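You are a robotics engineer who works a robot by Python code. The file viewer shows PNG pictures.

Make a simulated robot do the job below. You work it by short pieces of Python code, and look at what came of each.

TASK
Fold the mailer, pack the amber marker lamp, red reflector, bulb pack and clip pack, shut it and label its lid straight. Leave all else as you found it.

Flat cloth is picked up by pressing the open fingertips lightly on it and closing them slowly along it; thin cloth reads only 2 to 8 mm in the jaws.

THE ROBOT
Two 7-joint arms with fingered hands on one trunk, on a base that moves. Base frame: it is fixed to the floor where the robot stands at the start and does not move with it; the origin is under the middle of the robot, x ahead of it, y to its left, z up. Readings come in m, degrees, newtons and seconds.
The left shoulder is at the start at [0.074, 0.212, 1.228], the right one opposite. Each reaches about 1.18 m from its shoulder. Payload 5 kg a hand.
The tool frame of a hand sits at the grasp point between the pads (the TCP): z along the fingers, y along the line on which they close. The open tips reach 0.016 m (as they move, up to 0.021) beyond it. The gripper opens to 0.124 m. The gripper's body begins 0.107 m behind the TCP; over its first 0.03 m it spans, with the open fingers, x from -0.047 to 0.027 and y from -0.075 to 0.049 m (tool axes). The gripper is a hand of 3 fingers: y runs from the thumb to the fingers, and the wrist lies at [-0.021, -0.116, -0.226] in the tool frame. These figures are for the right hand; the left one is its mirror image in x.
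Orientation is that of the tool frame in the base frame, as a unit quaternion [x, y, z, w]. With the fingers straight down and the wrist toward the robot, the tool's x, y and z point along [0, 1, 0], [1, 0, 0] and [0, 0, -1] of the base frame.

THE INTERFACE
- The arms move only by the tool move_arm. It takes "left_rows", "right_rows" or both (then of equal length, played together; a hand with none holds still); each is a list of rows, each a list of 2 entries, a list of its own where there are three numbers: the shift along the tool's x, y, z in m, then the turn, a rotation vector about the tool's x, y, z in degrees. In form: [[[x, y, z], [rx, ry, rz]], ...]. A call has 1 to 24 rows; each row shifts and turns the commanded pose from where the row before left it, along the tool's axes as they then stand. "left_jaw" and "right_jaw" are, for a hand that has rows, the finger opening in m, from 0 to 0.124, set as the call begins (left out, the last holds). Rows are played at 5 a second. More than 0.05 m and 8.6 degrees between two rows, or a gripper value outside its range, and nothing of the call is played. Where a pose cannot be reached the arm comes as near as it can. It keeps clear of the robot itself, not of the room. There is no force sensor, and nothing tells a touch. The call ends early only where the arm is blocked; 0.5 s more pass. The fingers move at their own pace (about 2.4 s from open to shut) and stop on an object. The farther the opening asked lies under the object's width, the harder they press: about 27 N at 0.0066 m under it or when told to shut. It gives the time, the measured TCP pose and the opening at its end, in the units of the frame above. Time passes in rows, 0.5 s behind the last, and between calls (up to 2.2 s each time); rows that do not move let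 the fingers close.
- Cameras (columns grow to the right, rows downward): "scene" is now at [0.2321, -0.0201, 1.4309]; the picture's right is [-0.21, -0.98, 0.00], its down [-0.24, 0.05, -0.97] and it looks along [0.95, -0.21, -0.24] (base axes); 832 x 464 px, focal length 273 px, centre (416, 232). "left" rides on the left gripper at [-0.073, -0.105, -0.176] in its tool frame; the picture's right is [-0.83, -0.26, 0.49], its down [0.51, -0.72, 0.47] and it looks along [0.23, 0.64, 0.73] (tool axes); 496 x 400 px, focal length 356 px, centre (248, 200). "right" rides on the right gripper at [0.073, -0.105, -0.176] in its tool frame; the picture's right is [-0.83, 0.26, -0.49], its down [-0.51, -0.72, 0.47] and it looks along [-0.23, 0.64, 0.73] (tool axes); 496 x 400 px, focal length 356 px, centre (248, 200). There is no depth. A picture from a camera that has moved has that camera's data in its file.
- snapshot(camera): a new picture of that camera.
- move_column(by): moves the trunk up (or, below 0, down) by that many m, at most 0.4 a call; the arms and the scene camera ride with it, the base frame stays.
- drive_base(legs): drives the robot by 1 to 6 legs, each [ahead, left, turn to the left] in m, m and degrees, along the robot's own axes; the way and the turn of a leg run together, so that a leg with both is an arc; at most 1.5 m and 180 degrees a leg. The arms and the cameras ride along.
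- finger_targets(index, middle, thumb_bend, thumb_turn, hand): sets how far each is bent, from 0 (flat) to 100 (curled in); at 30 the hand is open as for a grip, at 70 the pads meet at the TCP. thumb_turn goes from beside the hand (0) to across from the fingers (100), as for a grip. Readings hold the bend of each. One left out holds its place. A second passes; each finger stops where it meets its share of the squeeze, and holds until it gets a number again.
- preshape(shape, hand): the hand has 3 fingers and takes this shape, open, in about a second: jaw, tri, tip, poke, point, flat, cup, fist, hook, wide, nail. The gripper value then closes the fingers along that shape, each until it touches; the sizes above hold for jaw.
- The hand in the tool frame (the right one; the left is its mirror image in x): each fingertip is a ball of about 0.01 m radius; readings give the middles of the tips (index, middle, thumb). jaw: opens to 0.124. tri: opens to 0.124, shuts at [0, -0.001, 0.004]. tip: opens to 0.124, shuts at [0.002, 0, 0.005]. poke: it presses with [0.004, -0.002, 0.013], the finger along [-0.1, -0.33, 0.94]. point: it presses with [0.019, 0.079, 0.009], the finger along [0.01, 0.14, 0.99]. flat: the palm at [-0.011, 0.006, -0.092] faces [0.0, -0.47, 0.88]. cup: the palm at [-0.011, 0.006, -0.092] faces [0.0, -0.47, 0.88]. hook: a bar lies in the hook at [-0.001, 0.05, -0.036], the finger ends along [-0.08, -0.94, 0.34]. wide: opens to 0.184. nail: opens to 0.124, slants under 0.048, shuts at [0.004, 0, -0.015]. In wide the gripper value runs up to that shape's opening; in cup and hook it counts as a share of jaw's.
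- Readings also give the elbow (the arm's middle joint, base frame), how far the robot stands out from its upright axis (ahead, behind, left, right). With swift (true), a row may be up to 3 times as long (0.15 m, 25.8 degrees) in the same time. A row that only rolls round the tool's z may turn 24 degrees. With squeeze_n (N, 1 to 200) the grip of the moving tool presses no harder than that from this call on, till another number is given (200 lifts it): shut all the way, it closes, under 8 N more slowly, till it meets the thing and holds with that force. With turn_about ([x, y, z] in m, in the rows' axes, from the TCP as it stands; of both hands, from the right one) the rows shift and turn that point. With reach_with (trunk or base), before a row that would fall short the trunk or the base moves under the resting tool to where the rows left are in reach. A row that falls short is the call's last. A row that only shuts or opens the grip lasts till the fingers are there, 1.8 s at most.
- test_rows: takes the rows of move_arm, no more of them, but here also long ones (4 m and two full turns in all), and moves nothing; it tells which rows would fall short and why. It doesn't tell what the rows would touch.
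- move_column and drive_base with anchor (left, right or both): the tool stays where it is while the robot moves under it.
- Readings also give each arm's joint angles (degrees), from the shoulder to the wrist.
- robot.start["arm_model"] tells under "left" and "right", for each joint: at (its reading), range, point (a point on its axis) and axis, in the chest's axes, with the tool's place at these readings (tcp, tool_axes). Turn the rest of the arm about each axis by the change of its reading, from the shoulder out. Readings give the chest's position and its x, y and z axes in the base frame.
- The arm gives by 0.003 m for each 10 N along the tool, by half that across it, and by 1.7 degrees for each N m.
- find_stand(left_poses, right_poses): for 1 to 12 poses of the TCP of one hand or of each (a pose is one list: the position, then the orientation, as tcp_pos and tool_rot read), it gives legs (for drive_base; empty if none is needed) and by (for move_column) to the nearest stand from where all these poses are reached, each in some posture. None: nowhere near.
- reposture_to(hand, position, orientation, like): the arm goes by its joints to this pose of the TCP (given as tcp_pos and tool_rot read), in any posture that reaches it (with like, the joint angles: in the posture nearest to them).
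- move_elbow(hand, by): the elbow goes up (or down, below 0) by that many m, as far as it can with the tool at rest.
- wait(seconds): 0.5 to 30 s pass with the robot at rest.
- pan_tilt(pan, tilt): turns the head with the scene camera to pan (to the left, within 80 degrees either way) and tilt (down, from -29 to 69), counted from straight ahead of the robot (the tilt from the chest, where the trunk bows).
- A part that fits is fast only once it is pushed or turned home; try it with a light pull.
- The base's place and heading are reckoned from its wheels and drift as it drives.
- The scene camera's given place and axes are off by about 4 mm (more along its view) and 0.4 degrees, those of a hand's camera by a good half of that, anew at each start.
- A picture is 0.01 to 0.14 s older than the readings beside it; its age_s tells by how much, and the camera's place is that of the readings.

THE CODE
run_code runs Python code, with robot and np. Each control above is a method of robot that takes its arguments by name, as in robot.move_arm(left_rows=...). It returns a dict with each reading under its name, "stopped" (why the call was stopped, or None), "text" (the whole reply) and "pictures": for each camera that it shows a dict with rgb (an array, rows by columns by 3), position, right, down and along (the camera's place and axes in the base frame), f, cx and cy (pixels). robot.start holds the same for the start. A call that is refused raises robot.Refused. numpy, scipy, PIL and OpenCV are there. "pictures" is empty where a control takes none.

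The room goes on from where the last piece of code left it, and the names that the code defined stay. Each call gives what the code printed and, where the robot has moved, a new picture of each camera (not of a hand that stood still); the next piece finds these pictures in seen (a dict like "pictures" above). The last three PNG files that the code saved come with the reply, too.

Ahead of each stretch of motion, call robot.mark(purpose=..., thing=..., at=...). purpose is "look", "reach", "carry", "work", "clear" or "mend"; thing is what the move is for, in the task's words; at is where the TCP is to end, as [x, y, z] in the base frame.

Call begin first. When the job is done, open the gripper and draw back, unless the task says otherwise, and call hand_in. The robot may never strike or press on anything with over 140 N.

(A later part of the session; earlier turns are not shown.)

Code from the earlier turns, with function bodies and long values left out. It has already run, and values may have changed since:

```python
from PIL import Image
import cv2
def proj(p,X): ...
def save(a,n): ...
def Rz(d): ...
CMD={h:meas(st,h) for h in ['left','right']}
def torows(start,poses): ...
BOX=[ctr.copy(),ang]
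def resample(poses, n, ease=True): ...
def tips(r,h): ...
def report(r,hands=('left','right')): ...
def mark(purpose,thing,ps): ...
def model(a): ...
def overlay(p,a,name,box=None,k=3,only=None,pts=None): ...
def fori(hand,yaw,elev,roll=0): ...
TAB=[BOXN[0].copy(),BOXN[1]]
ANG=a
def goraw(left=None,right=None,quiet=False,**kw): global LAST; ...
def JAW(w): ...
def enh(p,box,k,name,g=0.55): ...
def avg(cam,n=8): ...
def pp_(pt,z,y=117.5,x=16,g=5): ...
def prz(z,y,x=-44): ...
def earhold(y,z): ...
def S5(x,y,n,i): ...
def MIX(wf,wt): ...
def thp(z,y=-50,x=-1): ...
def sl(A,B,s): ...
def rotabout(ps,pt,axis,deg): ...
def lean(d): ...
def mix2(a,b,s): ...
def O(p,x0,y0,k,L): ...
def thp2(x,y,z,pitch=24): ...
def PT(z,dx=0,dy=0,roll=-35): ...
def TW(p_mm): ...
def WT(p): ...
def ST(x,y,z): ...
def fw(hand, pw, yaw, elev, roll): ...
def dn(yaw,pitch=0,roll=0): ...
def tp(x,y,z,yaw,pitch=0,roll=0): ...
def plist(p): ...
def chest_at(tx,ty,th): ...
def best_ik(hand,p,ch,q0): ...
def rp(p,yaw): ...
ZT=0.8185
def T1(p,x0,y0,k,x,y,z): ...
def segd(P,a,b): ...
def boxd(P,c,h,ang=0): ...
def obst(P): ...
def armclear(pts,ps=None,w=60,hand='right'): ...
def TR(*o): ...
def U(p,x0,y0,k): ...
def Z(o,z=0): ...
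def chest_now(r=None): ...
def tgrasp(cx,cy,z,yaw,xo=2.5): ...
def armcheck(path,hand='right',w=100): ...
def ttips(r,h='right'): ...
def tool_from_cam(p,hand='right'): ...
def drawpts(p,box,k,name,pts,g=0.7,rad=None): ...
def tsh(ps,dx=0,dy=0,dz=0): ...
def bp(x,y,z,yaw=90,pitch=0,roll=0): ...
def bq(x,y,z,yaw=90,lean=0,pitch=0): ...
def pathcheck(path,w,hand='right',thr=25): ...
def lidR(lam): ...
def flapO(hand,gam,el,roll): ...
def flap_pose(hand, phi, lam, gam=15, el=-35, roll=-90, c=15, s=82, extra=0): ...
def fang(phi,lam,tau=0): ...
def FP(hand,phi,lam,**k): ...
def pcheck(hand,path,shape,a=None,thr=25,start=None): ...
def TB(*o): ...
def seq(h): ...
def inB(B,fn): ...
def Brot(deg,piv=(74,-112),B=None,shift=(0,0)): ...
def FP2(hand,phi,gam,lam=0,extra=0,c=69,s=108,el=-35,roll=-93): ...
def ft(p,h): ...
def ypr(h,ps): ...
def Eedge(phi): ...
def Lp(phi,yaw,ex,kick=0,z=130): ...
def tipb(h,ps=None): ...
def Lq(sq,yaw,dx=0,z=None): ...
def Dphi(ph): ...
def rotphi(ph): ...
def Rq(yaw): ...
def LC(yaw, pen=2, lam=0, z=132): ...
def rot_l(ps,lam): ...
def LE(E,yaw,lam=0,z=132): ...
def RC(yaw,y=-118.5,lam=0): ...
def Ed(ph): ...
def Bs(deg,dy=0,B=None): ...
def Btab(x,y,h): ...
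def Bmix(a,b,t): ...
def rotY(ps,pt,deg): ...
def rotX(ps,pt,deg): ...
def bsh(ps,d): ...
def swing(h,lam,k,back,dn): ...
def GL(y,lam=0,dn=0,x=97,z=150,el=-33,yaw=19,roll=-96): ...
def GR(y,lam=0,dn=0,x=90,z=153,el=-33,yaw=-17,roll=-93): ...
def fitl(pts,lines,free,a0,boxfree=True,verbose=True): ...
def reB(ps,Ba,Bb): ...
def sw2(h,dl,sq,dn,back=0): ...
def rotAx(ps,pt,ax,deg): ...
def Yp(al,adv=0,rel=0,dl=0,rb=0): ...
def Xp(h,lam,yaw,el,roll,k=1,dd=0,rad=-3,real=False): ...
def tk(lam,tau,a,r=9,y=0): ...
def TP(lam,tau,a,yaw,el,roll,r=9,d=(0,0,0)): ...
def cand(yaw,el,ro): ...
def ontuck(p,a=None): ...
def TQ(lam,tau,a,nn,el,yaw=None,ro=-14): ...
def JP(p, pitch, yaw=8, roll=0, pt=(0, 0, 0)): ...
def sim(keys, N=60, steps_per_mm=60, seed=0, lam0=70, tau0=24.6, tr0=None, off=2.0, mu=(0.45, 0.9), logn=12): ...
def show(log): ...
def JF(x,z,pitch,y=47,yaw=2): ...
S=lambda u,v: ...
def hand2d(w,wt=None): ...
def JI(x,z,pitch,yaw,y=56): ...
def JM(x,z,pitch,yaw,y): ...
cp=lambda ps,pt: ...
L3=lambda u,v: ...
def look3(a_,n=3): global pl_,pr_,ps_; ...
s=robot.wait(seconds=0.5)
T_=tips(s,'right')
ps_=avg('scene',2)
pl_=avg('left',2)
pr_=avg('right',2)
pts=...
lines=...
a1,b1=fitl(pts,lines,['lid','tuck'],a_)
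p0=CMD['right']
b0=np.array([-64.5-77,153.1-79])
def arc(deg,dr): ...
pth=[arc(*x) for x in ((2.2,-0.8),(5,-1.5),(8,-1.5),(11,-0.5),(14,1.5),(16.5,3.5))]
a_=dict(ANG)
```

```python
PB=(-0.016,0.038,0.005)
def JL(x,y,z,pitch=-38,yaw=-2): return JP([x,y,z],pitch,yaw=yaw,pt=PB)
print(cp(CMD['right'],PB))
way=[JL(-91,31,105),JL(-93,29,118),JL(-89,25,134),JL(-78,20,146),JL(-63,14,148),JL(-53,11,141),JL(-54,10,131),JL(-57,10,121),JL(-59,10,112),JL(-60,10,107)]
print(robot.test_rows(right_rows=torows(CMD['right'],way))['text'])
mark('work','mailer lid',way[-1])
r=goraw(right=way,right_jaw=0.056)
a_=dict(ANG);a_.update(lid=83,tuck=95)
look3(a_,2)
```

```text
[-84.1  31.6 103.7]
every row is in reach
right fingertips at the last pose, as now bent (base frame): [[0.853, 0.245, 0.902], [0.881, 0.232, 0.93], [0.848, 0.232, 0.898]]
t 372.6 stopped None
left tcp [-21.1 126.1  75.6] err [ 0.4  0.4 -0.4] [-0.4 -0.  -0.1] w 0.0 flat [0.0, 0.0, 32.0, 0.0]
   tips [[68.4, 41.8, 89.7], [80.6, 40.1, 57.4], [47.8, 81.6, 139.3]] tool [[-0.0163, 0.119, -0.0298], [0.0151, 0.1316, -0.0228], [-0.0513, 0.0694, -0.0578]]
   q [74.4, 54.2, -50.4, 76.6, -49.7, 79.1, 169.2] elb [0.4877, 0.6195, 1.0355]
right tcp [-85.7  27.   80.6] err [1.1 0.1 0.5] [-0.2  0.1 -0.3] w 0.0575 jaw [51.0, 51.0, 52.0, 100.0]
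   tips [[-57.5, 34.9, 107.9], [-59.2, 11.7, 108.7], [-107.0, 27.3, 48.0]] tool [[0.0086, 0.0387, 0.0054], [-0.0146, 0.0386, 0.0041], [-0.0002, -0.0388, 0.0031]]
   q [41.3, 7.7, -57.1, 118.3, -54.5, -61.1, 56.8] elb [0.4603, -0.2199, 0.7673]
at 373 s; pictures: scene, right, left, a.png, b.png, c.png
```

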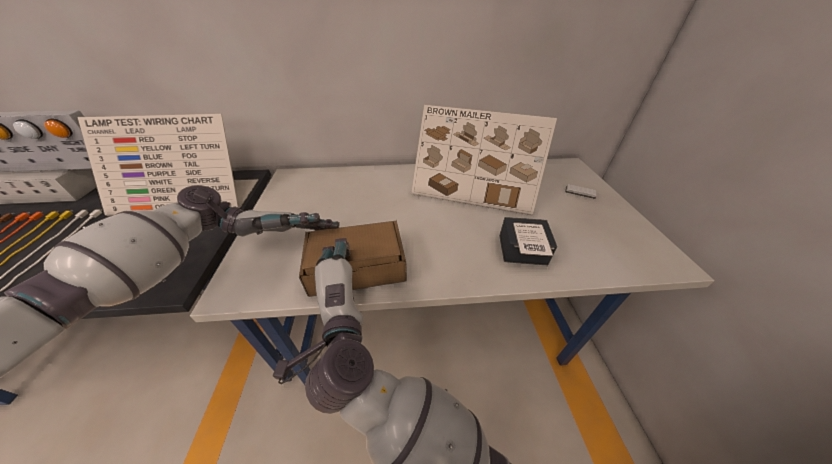

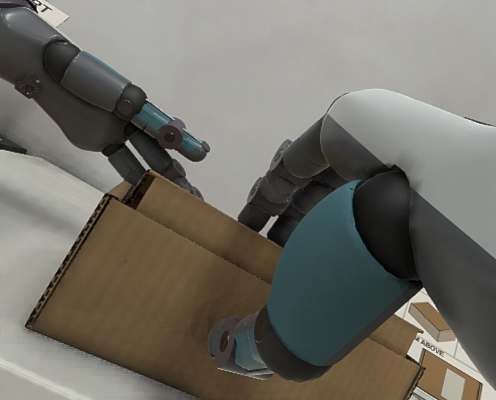

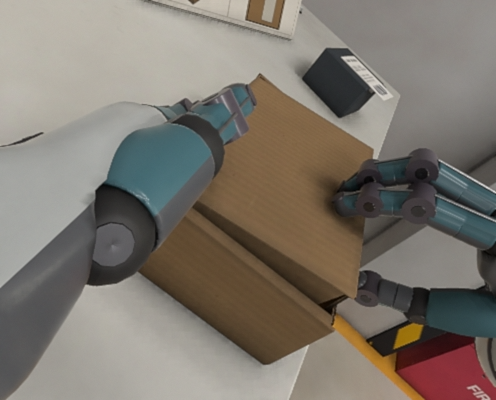

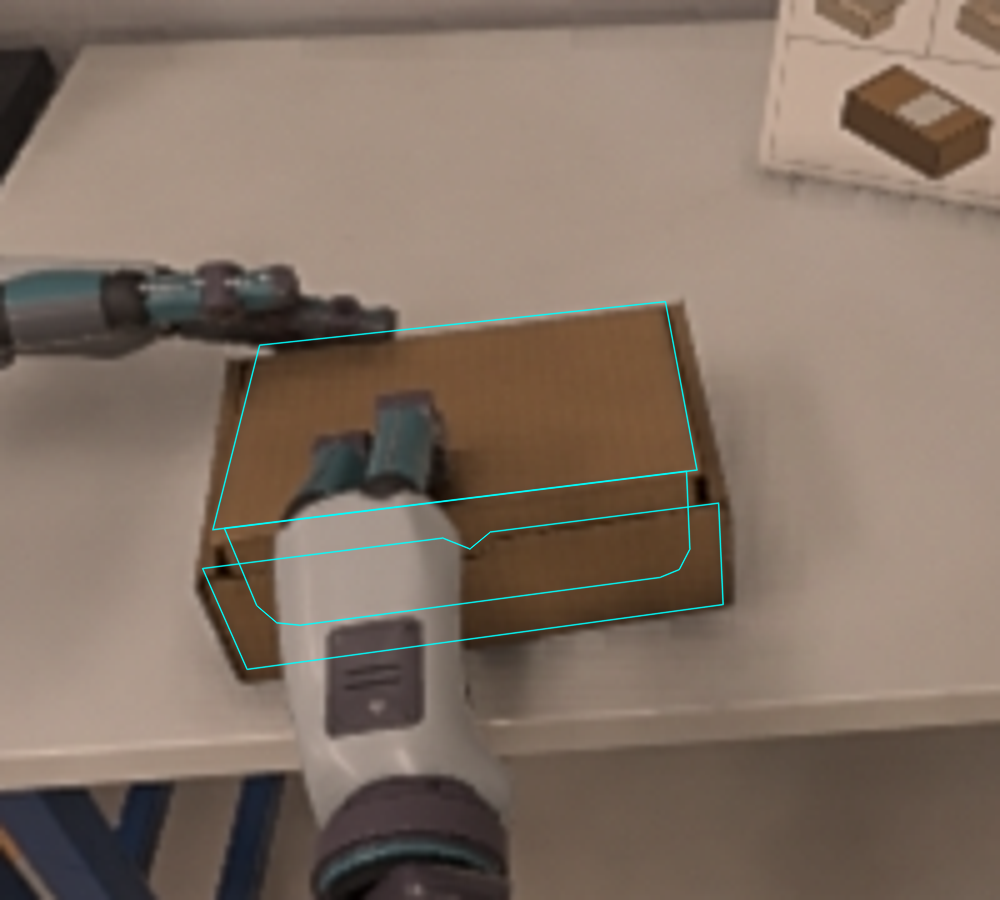

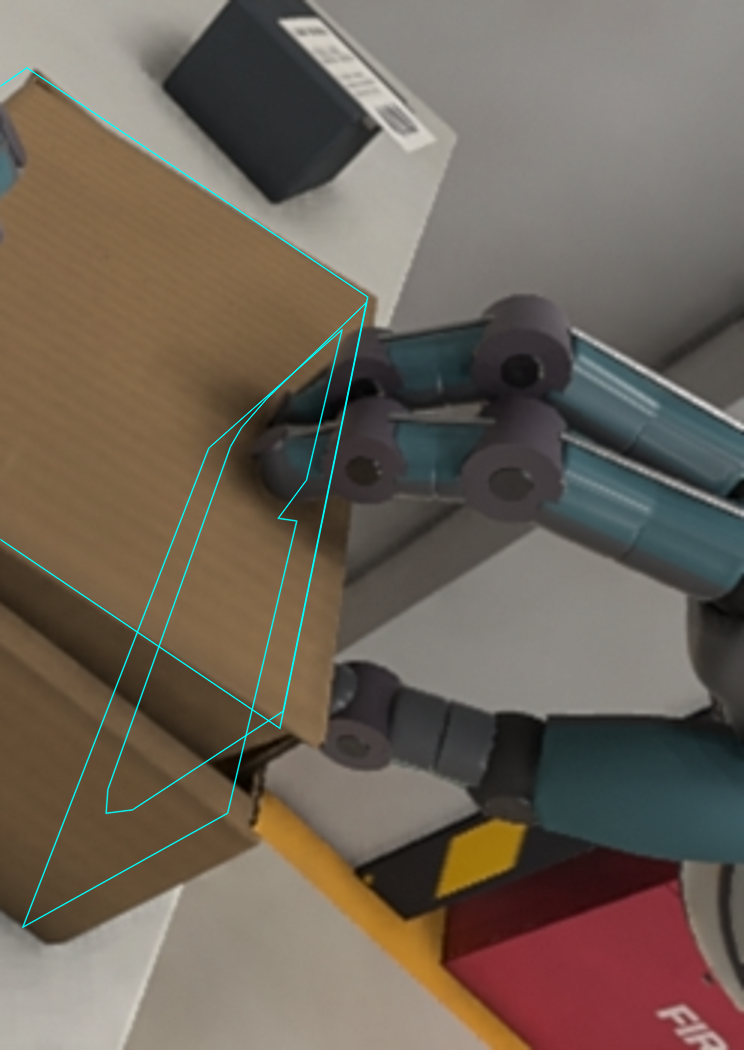

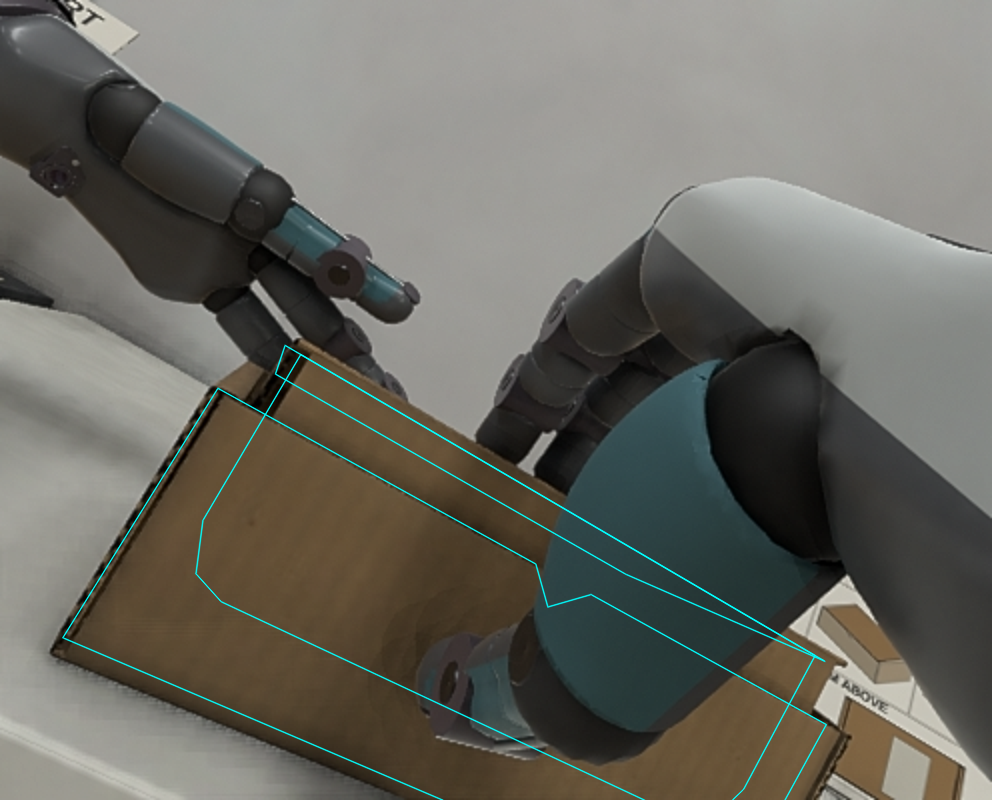

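```python
way=[JL(-60.5,10,101),JL(-61,10,95),JL(-61.3,10,90),JL(-61.5,10,87),JL(-61.5,10,85.5)]
mark('work','mailer lid',way[-1])
r=goraw(right=way)
a_=dict(ANG);a_.update(lid=90,tuck=90)
ps_=avg('scene',4);pl_=avg('left',4);pr_=avg('right',4)
enh(ps_,(260,160,460,340),5,'a.png',0.8)
enh(pl_,(100,50,496,400),3,'b.png',0.7)
enh(pr_,(0,100,496,400),2,'c.png',0.6)
```

```text
t 374.2 stopped None
left tcp [-21.3 125.8  75.6] err [ 0.3  0.1 -0.4] [-0.2  0.  -0.1] w 0.1189 flat [0.0, 0.0, 32.0, 0.0]
   tips [[68.0, 41.3, 89.6], [80.2, 39.6, 57.3], [47.6, 81.1, 139.3]] tool [[-0.0163, 0.119, -0.0298], [0.0151, 0.1316, -0.0228], [-0.0513, 0.0694, -0.0578]]
   q [74.4, 54.2, -50.4, 76.6, -49.7, 79.2, 169.2] elb [0.4888, 0.6173, 1.037]
right tcp [-87.9  26.5  58.6] err [ 0.4 -0.5 -0. ] [-0.2  0.1 -0.4] w 0.0561 jaw [53.0, 52.0, 52.0, 100.0]
   tips [[-61.1, 33.6, 85.2], [-61.6, 9.9, 85.1], [-108.1, 27.4, 25.1]] tool [[0.0078, 0.0373, 0.0046], [-0.0159, 0.0373, 0.0049], [0.0005, -0.0389, 0.0046]]
   q [40.0, 8.3, -57.2, 116.8, -56.5, -59.6, 59.2] elb [0.4443, -0.2245, 0.7634]
at 374 s; pictures: scene, right, left, a.png, b.png, c.png
```

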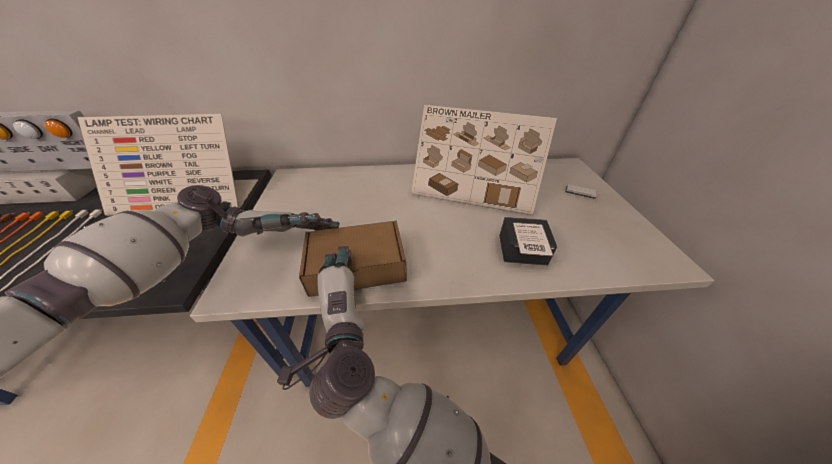

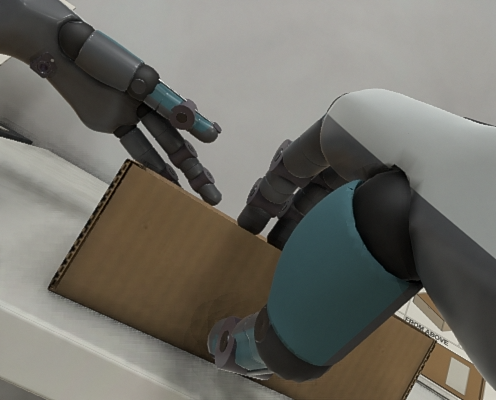

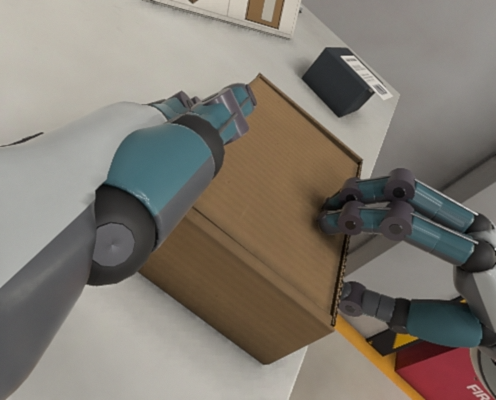

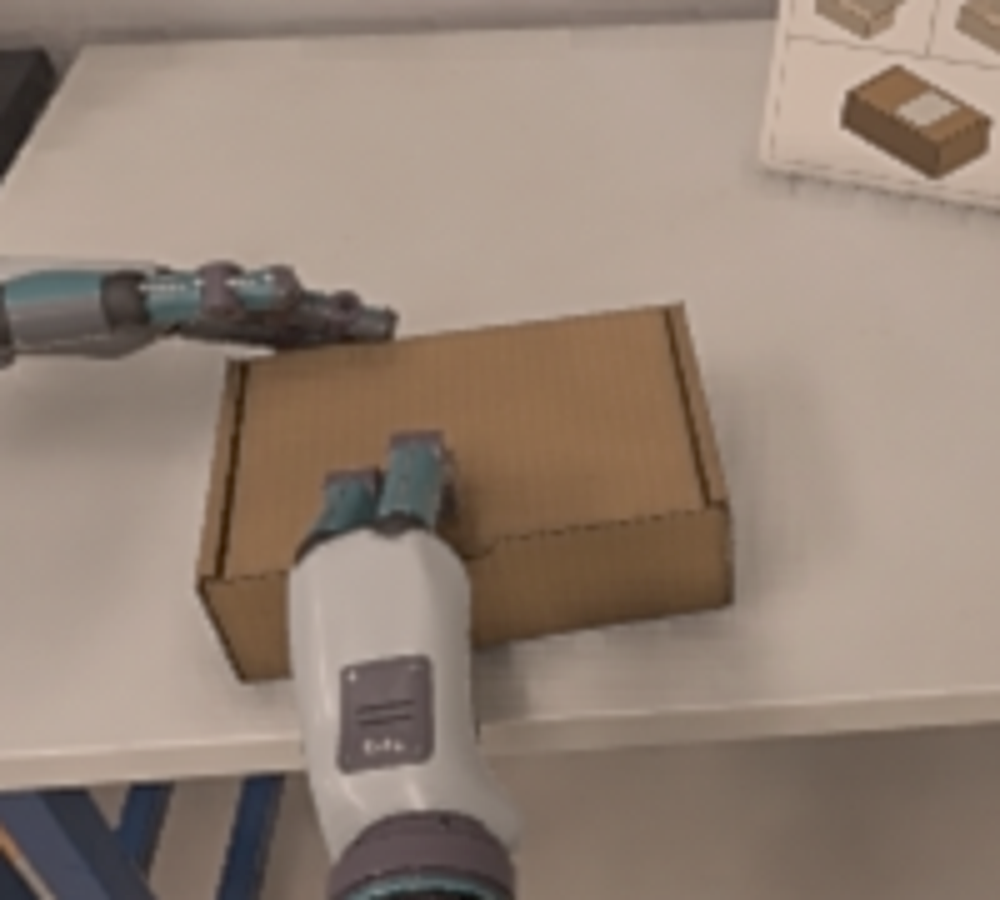

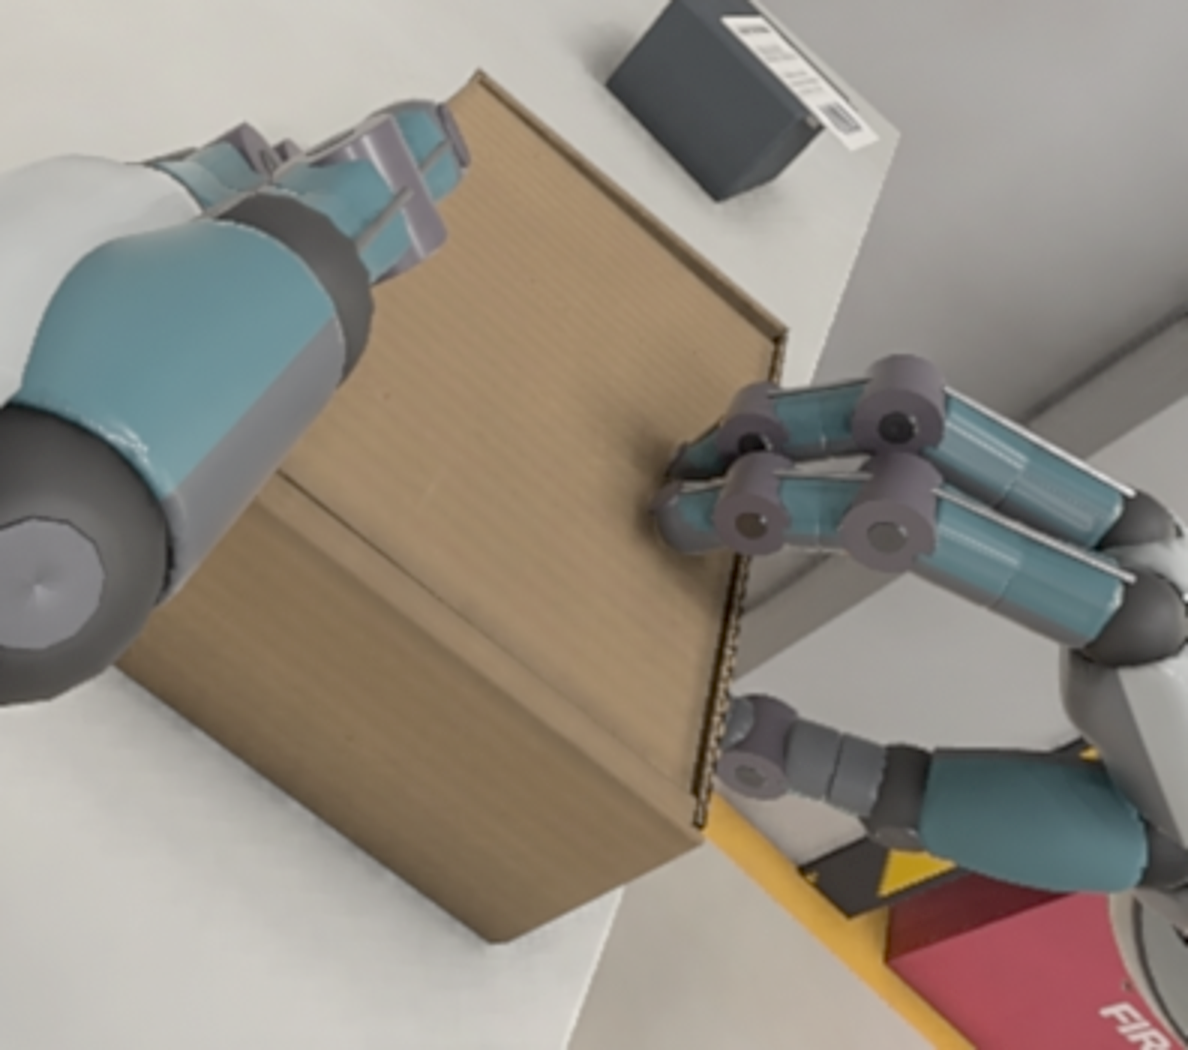

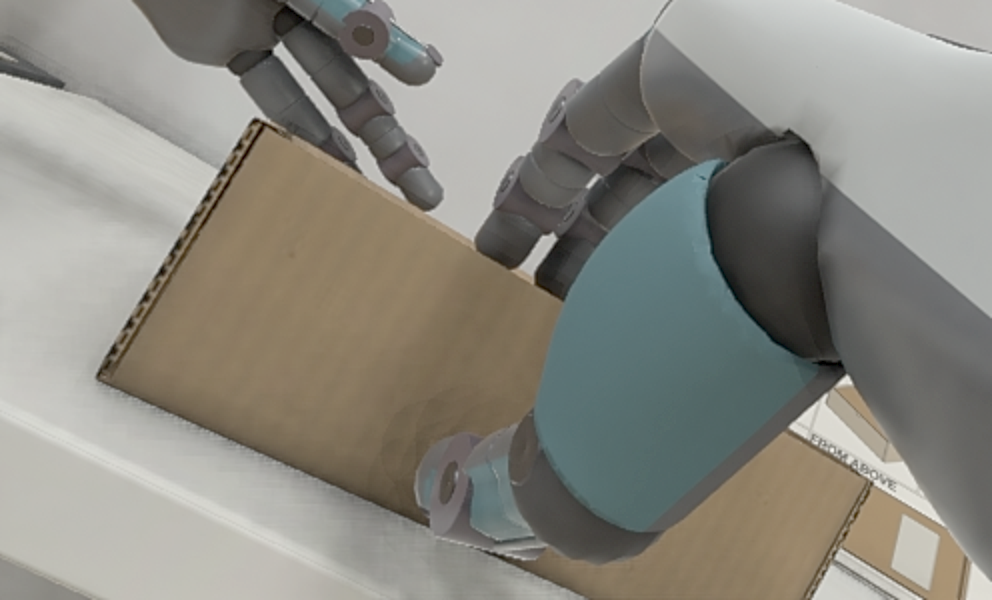

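```python
ps_=avg('scene',12);pl_=avg('left',12)
enh(ps_,(490,205,570,275),12,'a.png',0.8)
enh(pl_,(295,35,405,125),9,'b.png',0.8)
```

```text
at 374 s; pictures: a.png, b.png
```

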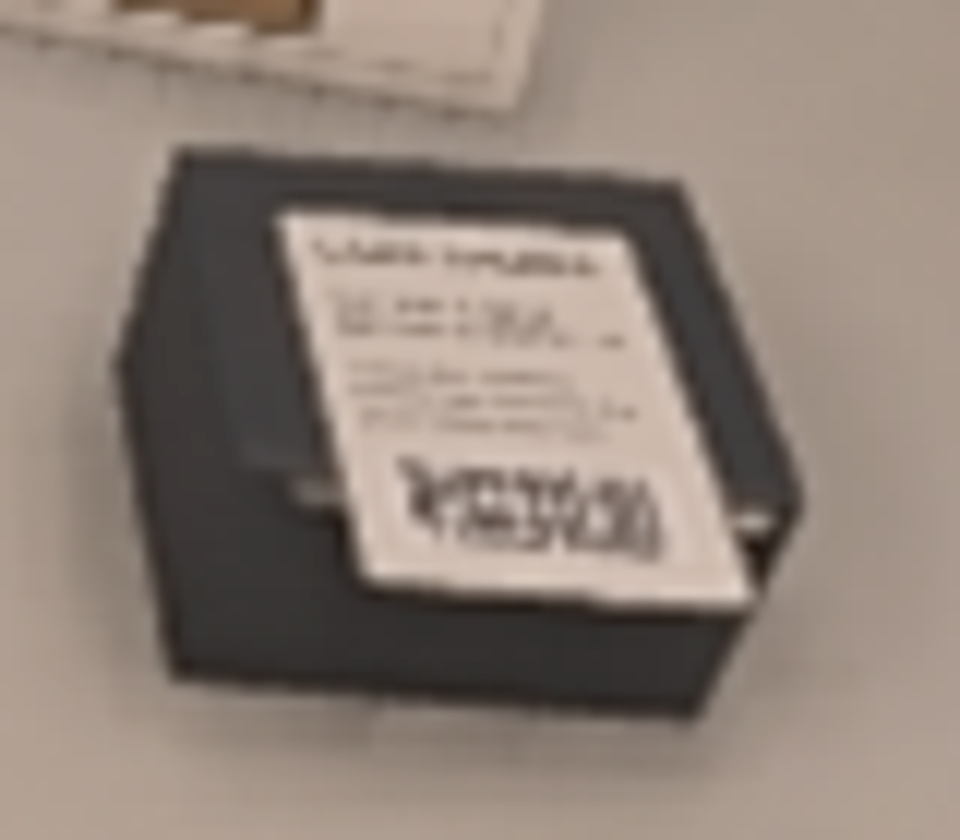

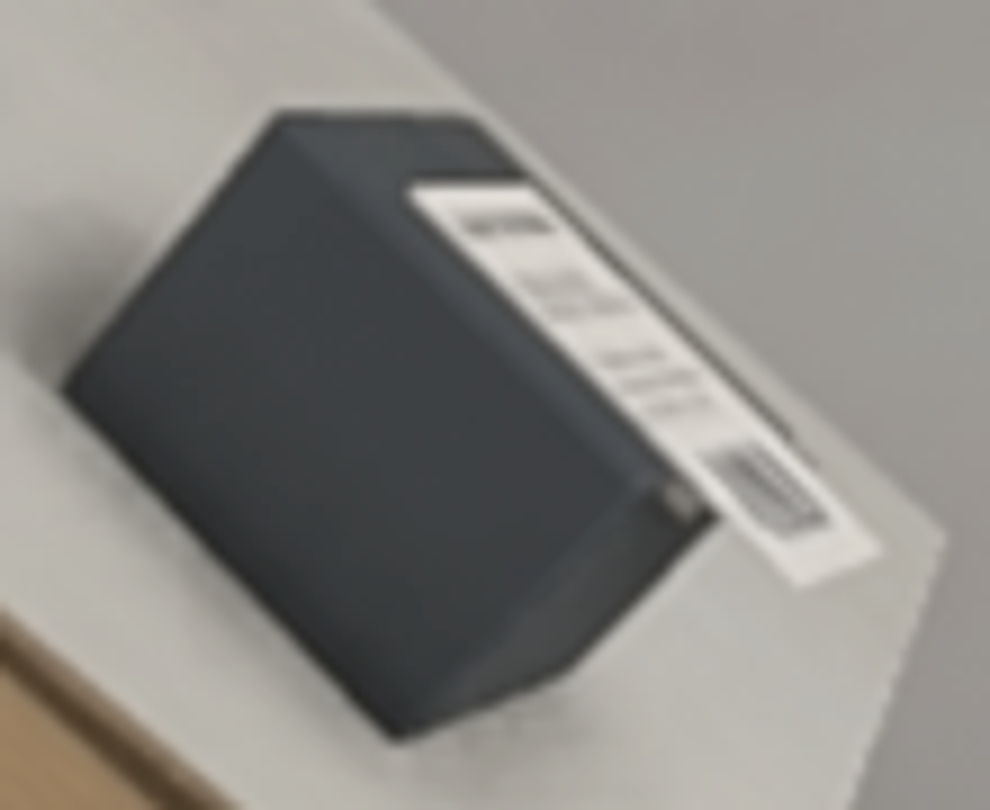

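```python
u1=U(ps_,490,205,12);u2=U(pl_,295,35,9)
prs={'FL':((275,213),(407,186)),'FR':((625,232),(528,182)),'NR':((756,608),(886,549)),'NL':((366,580),(803,590)),
 'dFLb':((172,681),(397,745)),'dFRb':((700,718),(570,668)),'dBLt':((175,146),(277,110)),'dBRt':((682,183),(472,116)),'dBLb':((112,365),(58,390)),'barL':((295,490),(678,497))}
LP={}
for k,(a,b) in prs.items():
    x,e=TR(u1(*a),u2(*b));LP[k]=np.array(x);print(k,x,e)
for a,b in (('NL','FL'),('NR','FR'),('NL','NR'),('FL','FR'),('dFLb','dFRb'),('dFLb','dBLb')):
    d=LP[b]-LP[a];print(a,b,np.linalg.norm(d).round(1),np.degrees(np.arctan2(d[1],d[0])).round(1))
print(TAB,ZT,BOX)
```

```text
FL [152.1, -600.1, 72.0] [0.7, 0.7]
FR [138.0, -678.1, 72.4] [1.0, 1.0]
NR [24.2, -657.0, 70.3] [0.1, 0.1]
NL [37.5, -579.3, 71.0] [0.1, 0.1]
dFLb [75.4, -566.8, -2.2] [0.7, 0.7]
dFRb [54.1, -682.5, -1.0] [0.3, 0.3]
dBLt [181.3, -586.4, 69.3] [0.9, 0.9]
dBRt [158.6, -702.1, 69.3] [0.5, 0.5]
dBLb [180.7, -585.6, -1.7] [0.9, 0.9]
barL [68.1, -576.0, 68.2] [0.6, 0.6]
NL FL 116.5 -10.3
NR FR 115.8 -10.5
NL NR 78.8 -99.7
FL FR 79.3 -100.2
dFLb dFRb 117.7 -100.4
dFLb dBLb 107.0 -10.1
[array([0.81224333, 0.37466047, 0.82048828]), np.float64(9.759936666376223)] 0.8185 [array([0.93733275, 0.23069645, 0.81848828]), np.float64(14.811607494842448)]
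at 374 s; pictures: none, as the robot has not moved
```

```python
LN=np.array([30.9,-618.2,71.0]);LH=-10.3
PP=np.array([0,0,0.0045])
def jori(head_world,pitch,roll=0): return fori('right',head_world-BOX[1],pitch+61.9,roll)
def LJ(dx,dy,dz,pitch=-8,dyaw=0):
    A=jori(TAB[1]+LH+dyaw,pitch);p=TW(LN+Rz(LH)@np.array([dx,dy,dz]));return (p-A@PP,A)
p0=CMD['right']
w1=bsh(p0,(-8,-8,22))
w2=(TW([-28,-290,100]),jori(TAB[1]+0,-28))
w3=(TW([-30,-520,88]),jori(TAB[1]-8,-13))
pre=LJ(-36,0,3);gr=LJ(12,0,0)
print(WT(p0[0]),WT(pre[0]),WT(gr[0]))
pathL=resample([p0,w1,w2,w3,pre],14)
print(robot.test_rows(right_rows=torows(p0,pathL+[LJ(-10,0,1),gr]))['text'])
print(armcheck(pathL+[gr],'right',40))
print(pcheck('right',pathL,JAW(50),a_,40))
for p in pathL: 
    print(WT(p[0]).round(),WT(p[0]+p[1]@np.array([0,-0.039,0.004])).round(),WT(p[0]+p[1]@np.array([0,0.039,0.004])).round())
```

```text
[   8.58425112 -144.01767598   56.63389874] [  -8.90425608 -610.9663407    74.62627895] [  38.32222574 -619.54884702   71.62627895]
every row is in reach
right fingertips at the last pose, as now bent (base frame): [[0.966, -0.221, 0.93], [0.967, -0.245, 0.93], [0.956, -0.229, 0.854]]
(14, [30.0, 49.0, -36.0, 112.0, -93.0, -58.0, 123.0], [-566.0, -832.0, 81.0], {'disp': (-22, 'th2'), 'table': (73, 'palmB')})
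{'lid': (13, 'idx2'), 'tuck': (13, 'idx2'), 'front': (15, 'idx2'), 'table': (39, 'th2')}
[   2. -152.   77.] [ -19. -153.   44.] [  29. -151.  105.]
[  -6. -188.   84.] [ -26. -189.   50.] [  20. -187.  114.]
[ -14. -225.   90.] [ -32. -225.   55.] [  10. -224.  120.]
[ -22. -261.   96.] [ -38. -262.   60.] [   1. -261.  127.]
[ -28. -298.  100.] [ -43. -298.   63.] [  -7. -299.  132.]
[ -28. -337.   98.] [ -41. -336.   61.] [  -8. -337.  131.]
[ -29. -375.   96.] [ -40. -374.   58.] [ -10. -375.  130.]
[ -29. -413.   94.] [ -39. -412.   56.] [ -12. -414.  129.]
[ -29. -451.   92.] [ -37. -450.   53.] [ -14. -452.  128.]
[ -30. -489.   90.] [ -36. -488.   51.] [ -16. -490.  126.]
[ -28. -526.   87.] [ -33. -526.   48.] [ -16. -528.  124.]
[ -20. -563.   82.] [ -23. -563.   43.] [  -9. -565.  119.]
[ -13. -594.   77.] [ -15. -594.   38.] [  -3. -596.  115.]
[  -9. -611.   75.] [ -10. -611.   35.] [   0. -613.  113.]
at 374 s; pictures: scene
```

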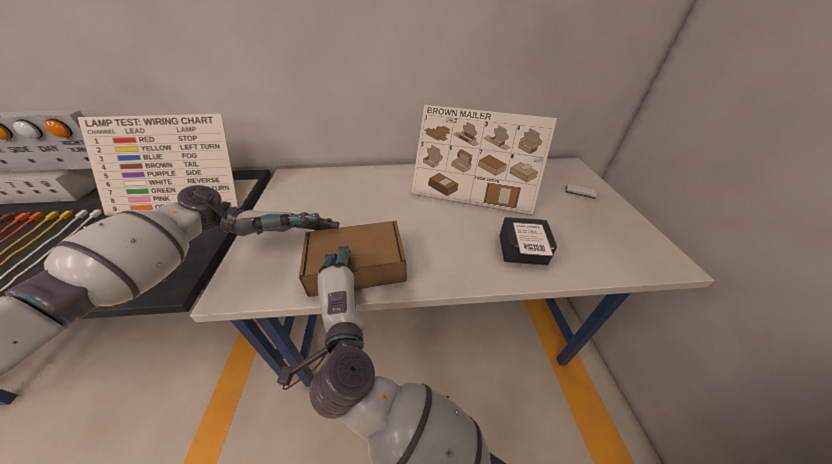

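```python
mark('reach','label',gr)
r=goraw(right=pathL,right_jaw=0.034,quiet=True);report(r,['right']);print(ttips(r))
ps_=avg('scene',6);pl_=avg('left',6);pr_=avg('right',6)
def drawT(p,P,name,box=None,k=2,g=0.75,extra=None):
    H,Wd=p['rgb'].shape[:2];x0,y0,x1,y1=box or (0,0,Wd,H)
    im=np.array(Image.fromarray(p['rgb']).crop((x0,y0,x1,y1)).resize(((x1-x0)*k,(y1-y0)*k),Image.BICUBIC)).astype(float)/255
    im=np.ascontiguousarray((np.clip(im**g,0,1)*255).astype(np.uint8))
    for q in P:
        uv=(proj(p,np.array(q))-[x0,y0])*k;cv2.circle(im,(int(round(uv[0])),int(round(uv[1]))),3,(255,0,0),-1)
    save(im,name)
Lw=[TW(LP[k]) for k in ('FL','FR','NR','NL','dFLb','dFRb','barL')]
drawT(pr_,Lw,'c.png')
enh(pl_,(100,50,496,400),3,'b.png',0.7)
enh(ps_,(260,160,600,340),3,'a.png',0.8)
```

```text
t 377.5 stopped None
right tcp [-145.5 -437.6   76.9] err [ 1.3 -1.   0.3] [-0.3  0.5 -0. ] w 0.0334 jaw [59.0, 59.0, 60.0, 100.0]
   tips [[-134.9, -431.4, 101.6], [-142.1, -453.8, 103.8], [-145.3, -437.1, 48.0]] tool [[0.0088, 0.0256, 0.0053], [-0.0147, 0.0277, 0.0038], [0.0006, -0.0286, 0.004]]
   q [23.4, 51.1, -34.0, 117.1, -94.4, -60.0, 122.4] elb [0.3613, -0.5518, 0.9116]
[[2.5, -604.7, 99.6], [-2.7, -627.6, 101.8], [-7.4, -611.2, 46.0]]
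at 377 s; pictures: scene, right, c.png, b.png, a.png
```

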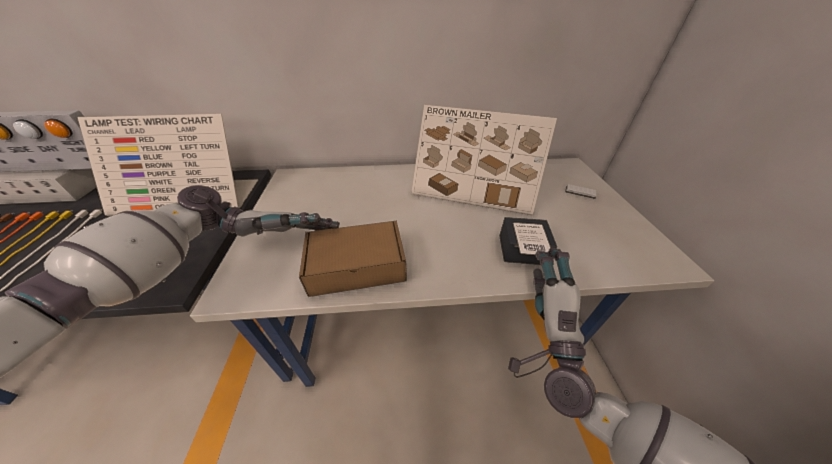

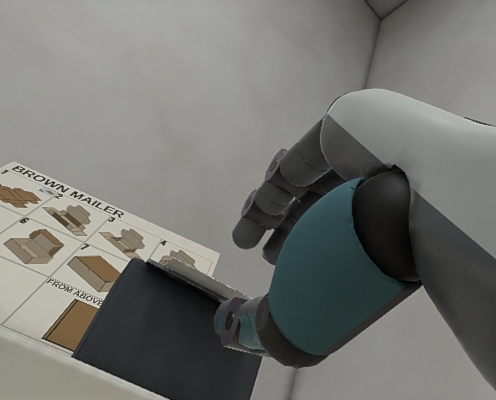

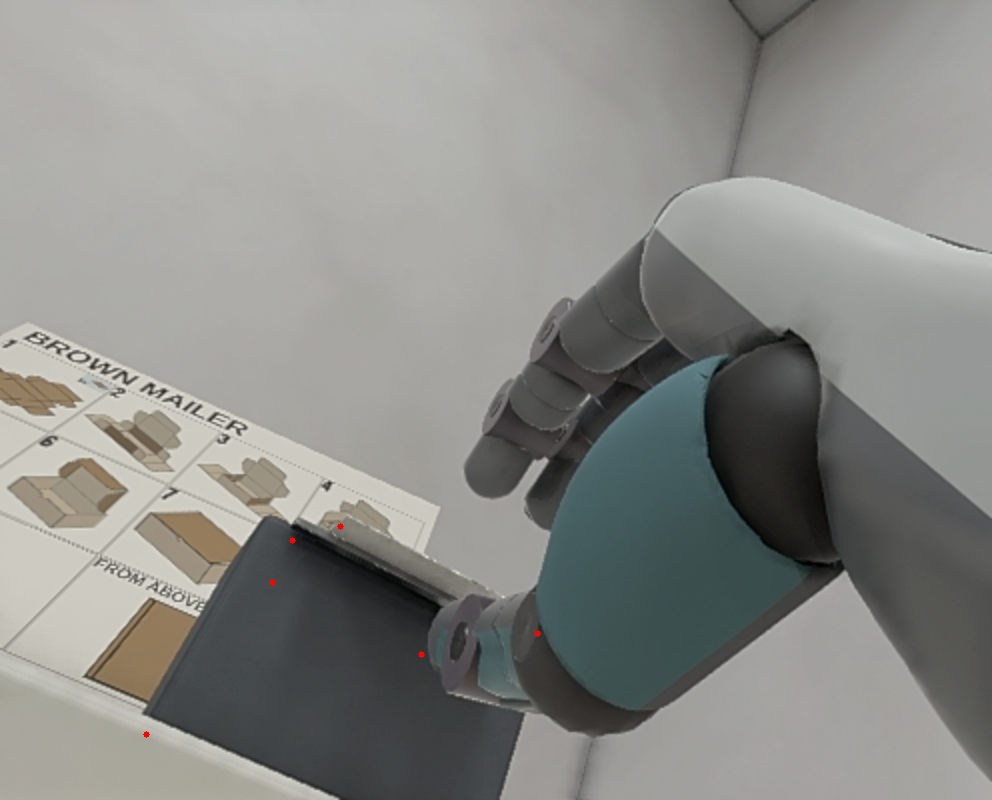

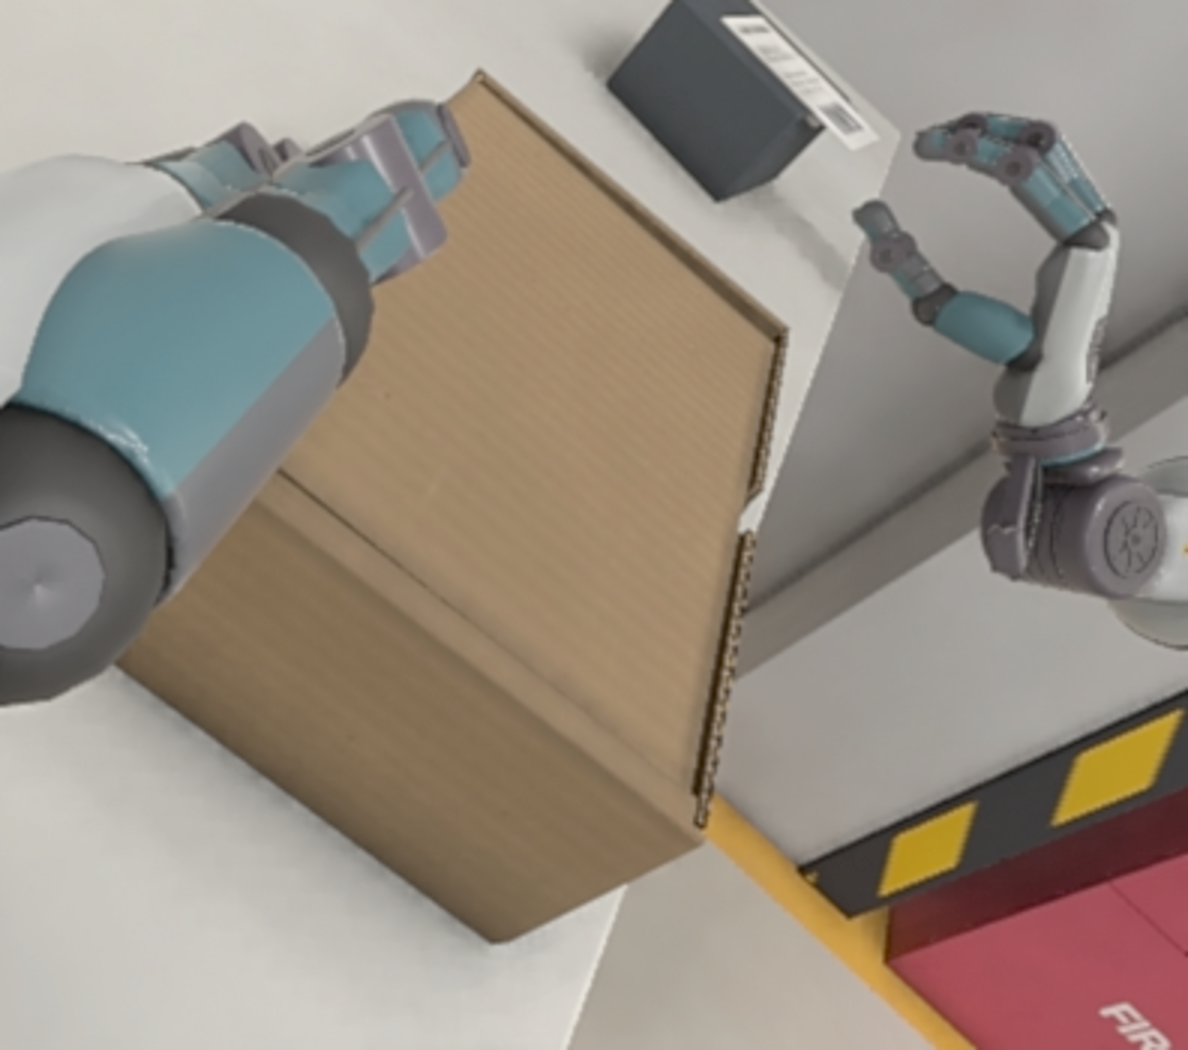

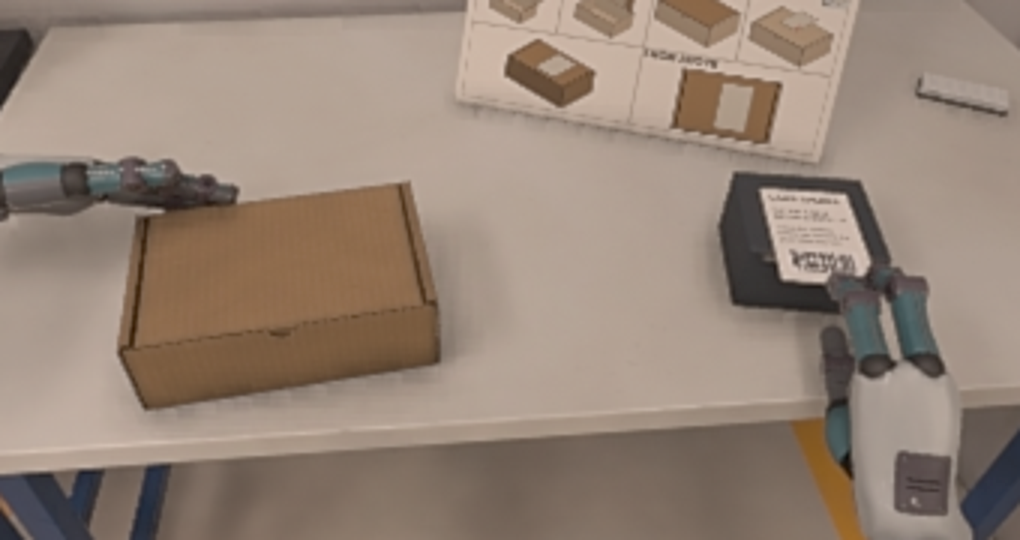

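```python
gr=LJ(11,0,2)
mark('reach','label',gr)
r=goraw(right=resample([CMD['right'],gr],4),quiet=True)
r=goraw(right=[CMD['right']],right_jaw=0.0,quiet=True);report(r,['right']);print(ttips(r))
ps_=avg('scene',3);pl_=avg('left',3);pr_=avg('right',3)
drawT(pr_,Lw,'c.png')
drawT(pl_,Lw,'b.png',(295,25,455,145),6)
drawT(ps_,Lw,'a.png',(490,205,590,295),9)
```

```text
t 380.6 stopped None
right tcp [ -99.9 -449.8   77.3] err [ 1.5 -0.7  1.7] [-0.1  0.1  0. ] w 0.0003 jaw [69.0, 70.0, 70.0, 100.0]
   tips [[-91.8, -443.9, 83.7], [-98.2, -465.9, 86.2], [-97.5, -449.6, 67.4]] tool [[0.0078, 0.0072, 0.0054], [-0.0151, 0.0096, 0.0046], [0.0008, -0.0095, 0.0036]]
   q [29.1, 48.9, -34.8, 112.3, -93.0, -57.0, 123.1] elb [0.3938, -0.5393, 0.8972]
[[46.5, -613.4, 81.7], [42.0, -635.8, 84.2], [41.3, -619.5, 65.4]]
at 381 s; pictures: scene, right, left, c.png, b.png, a.png
```

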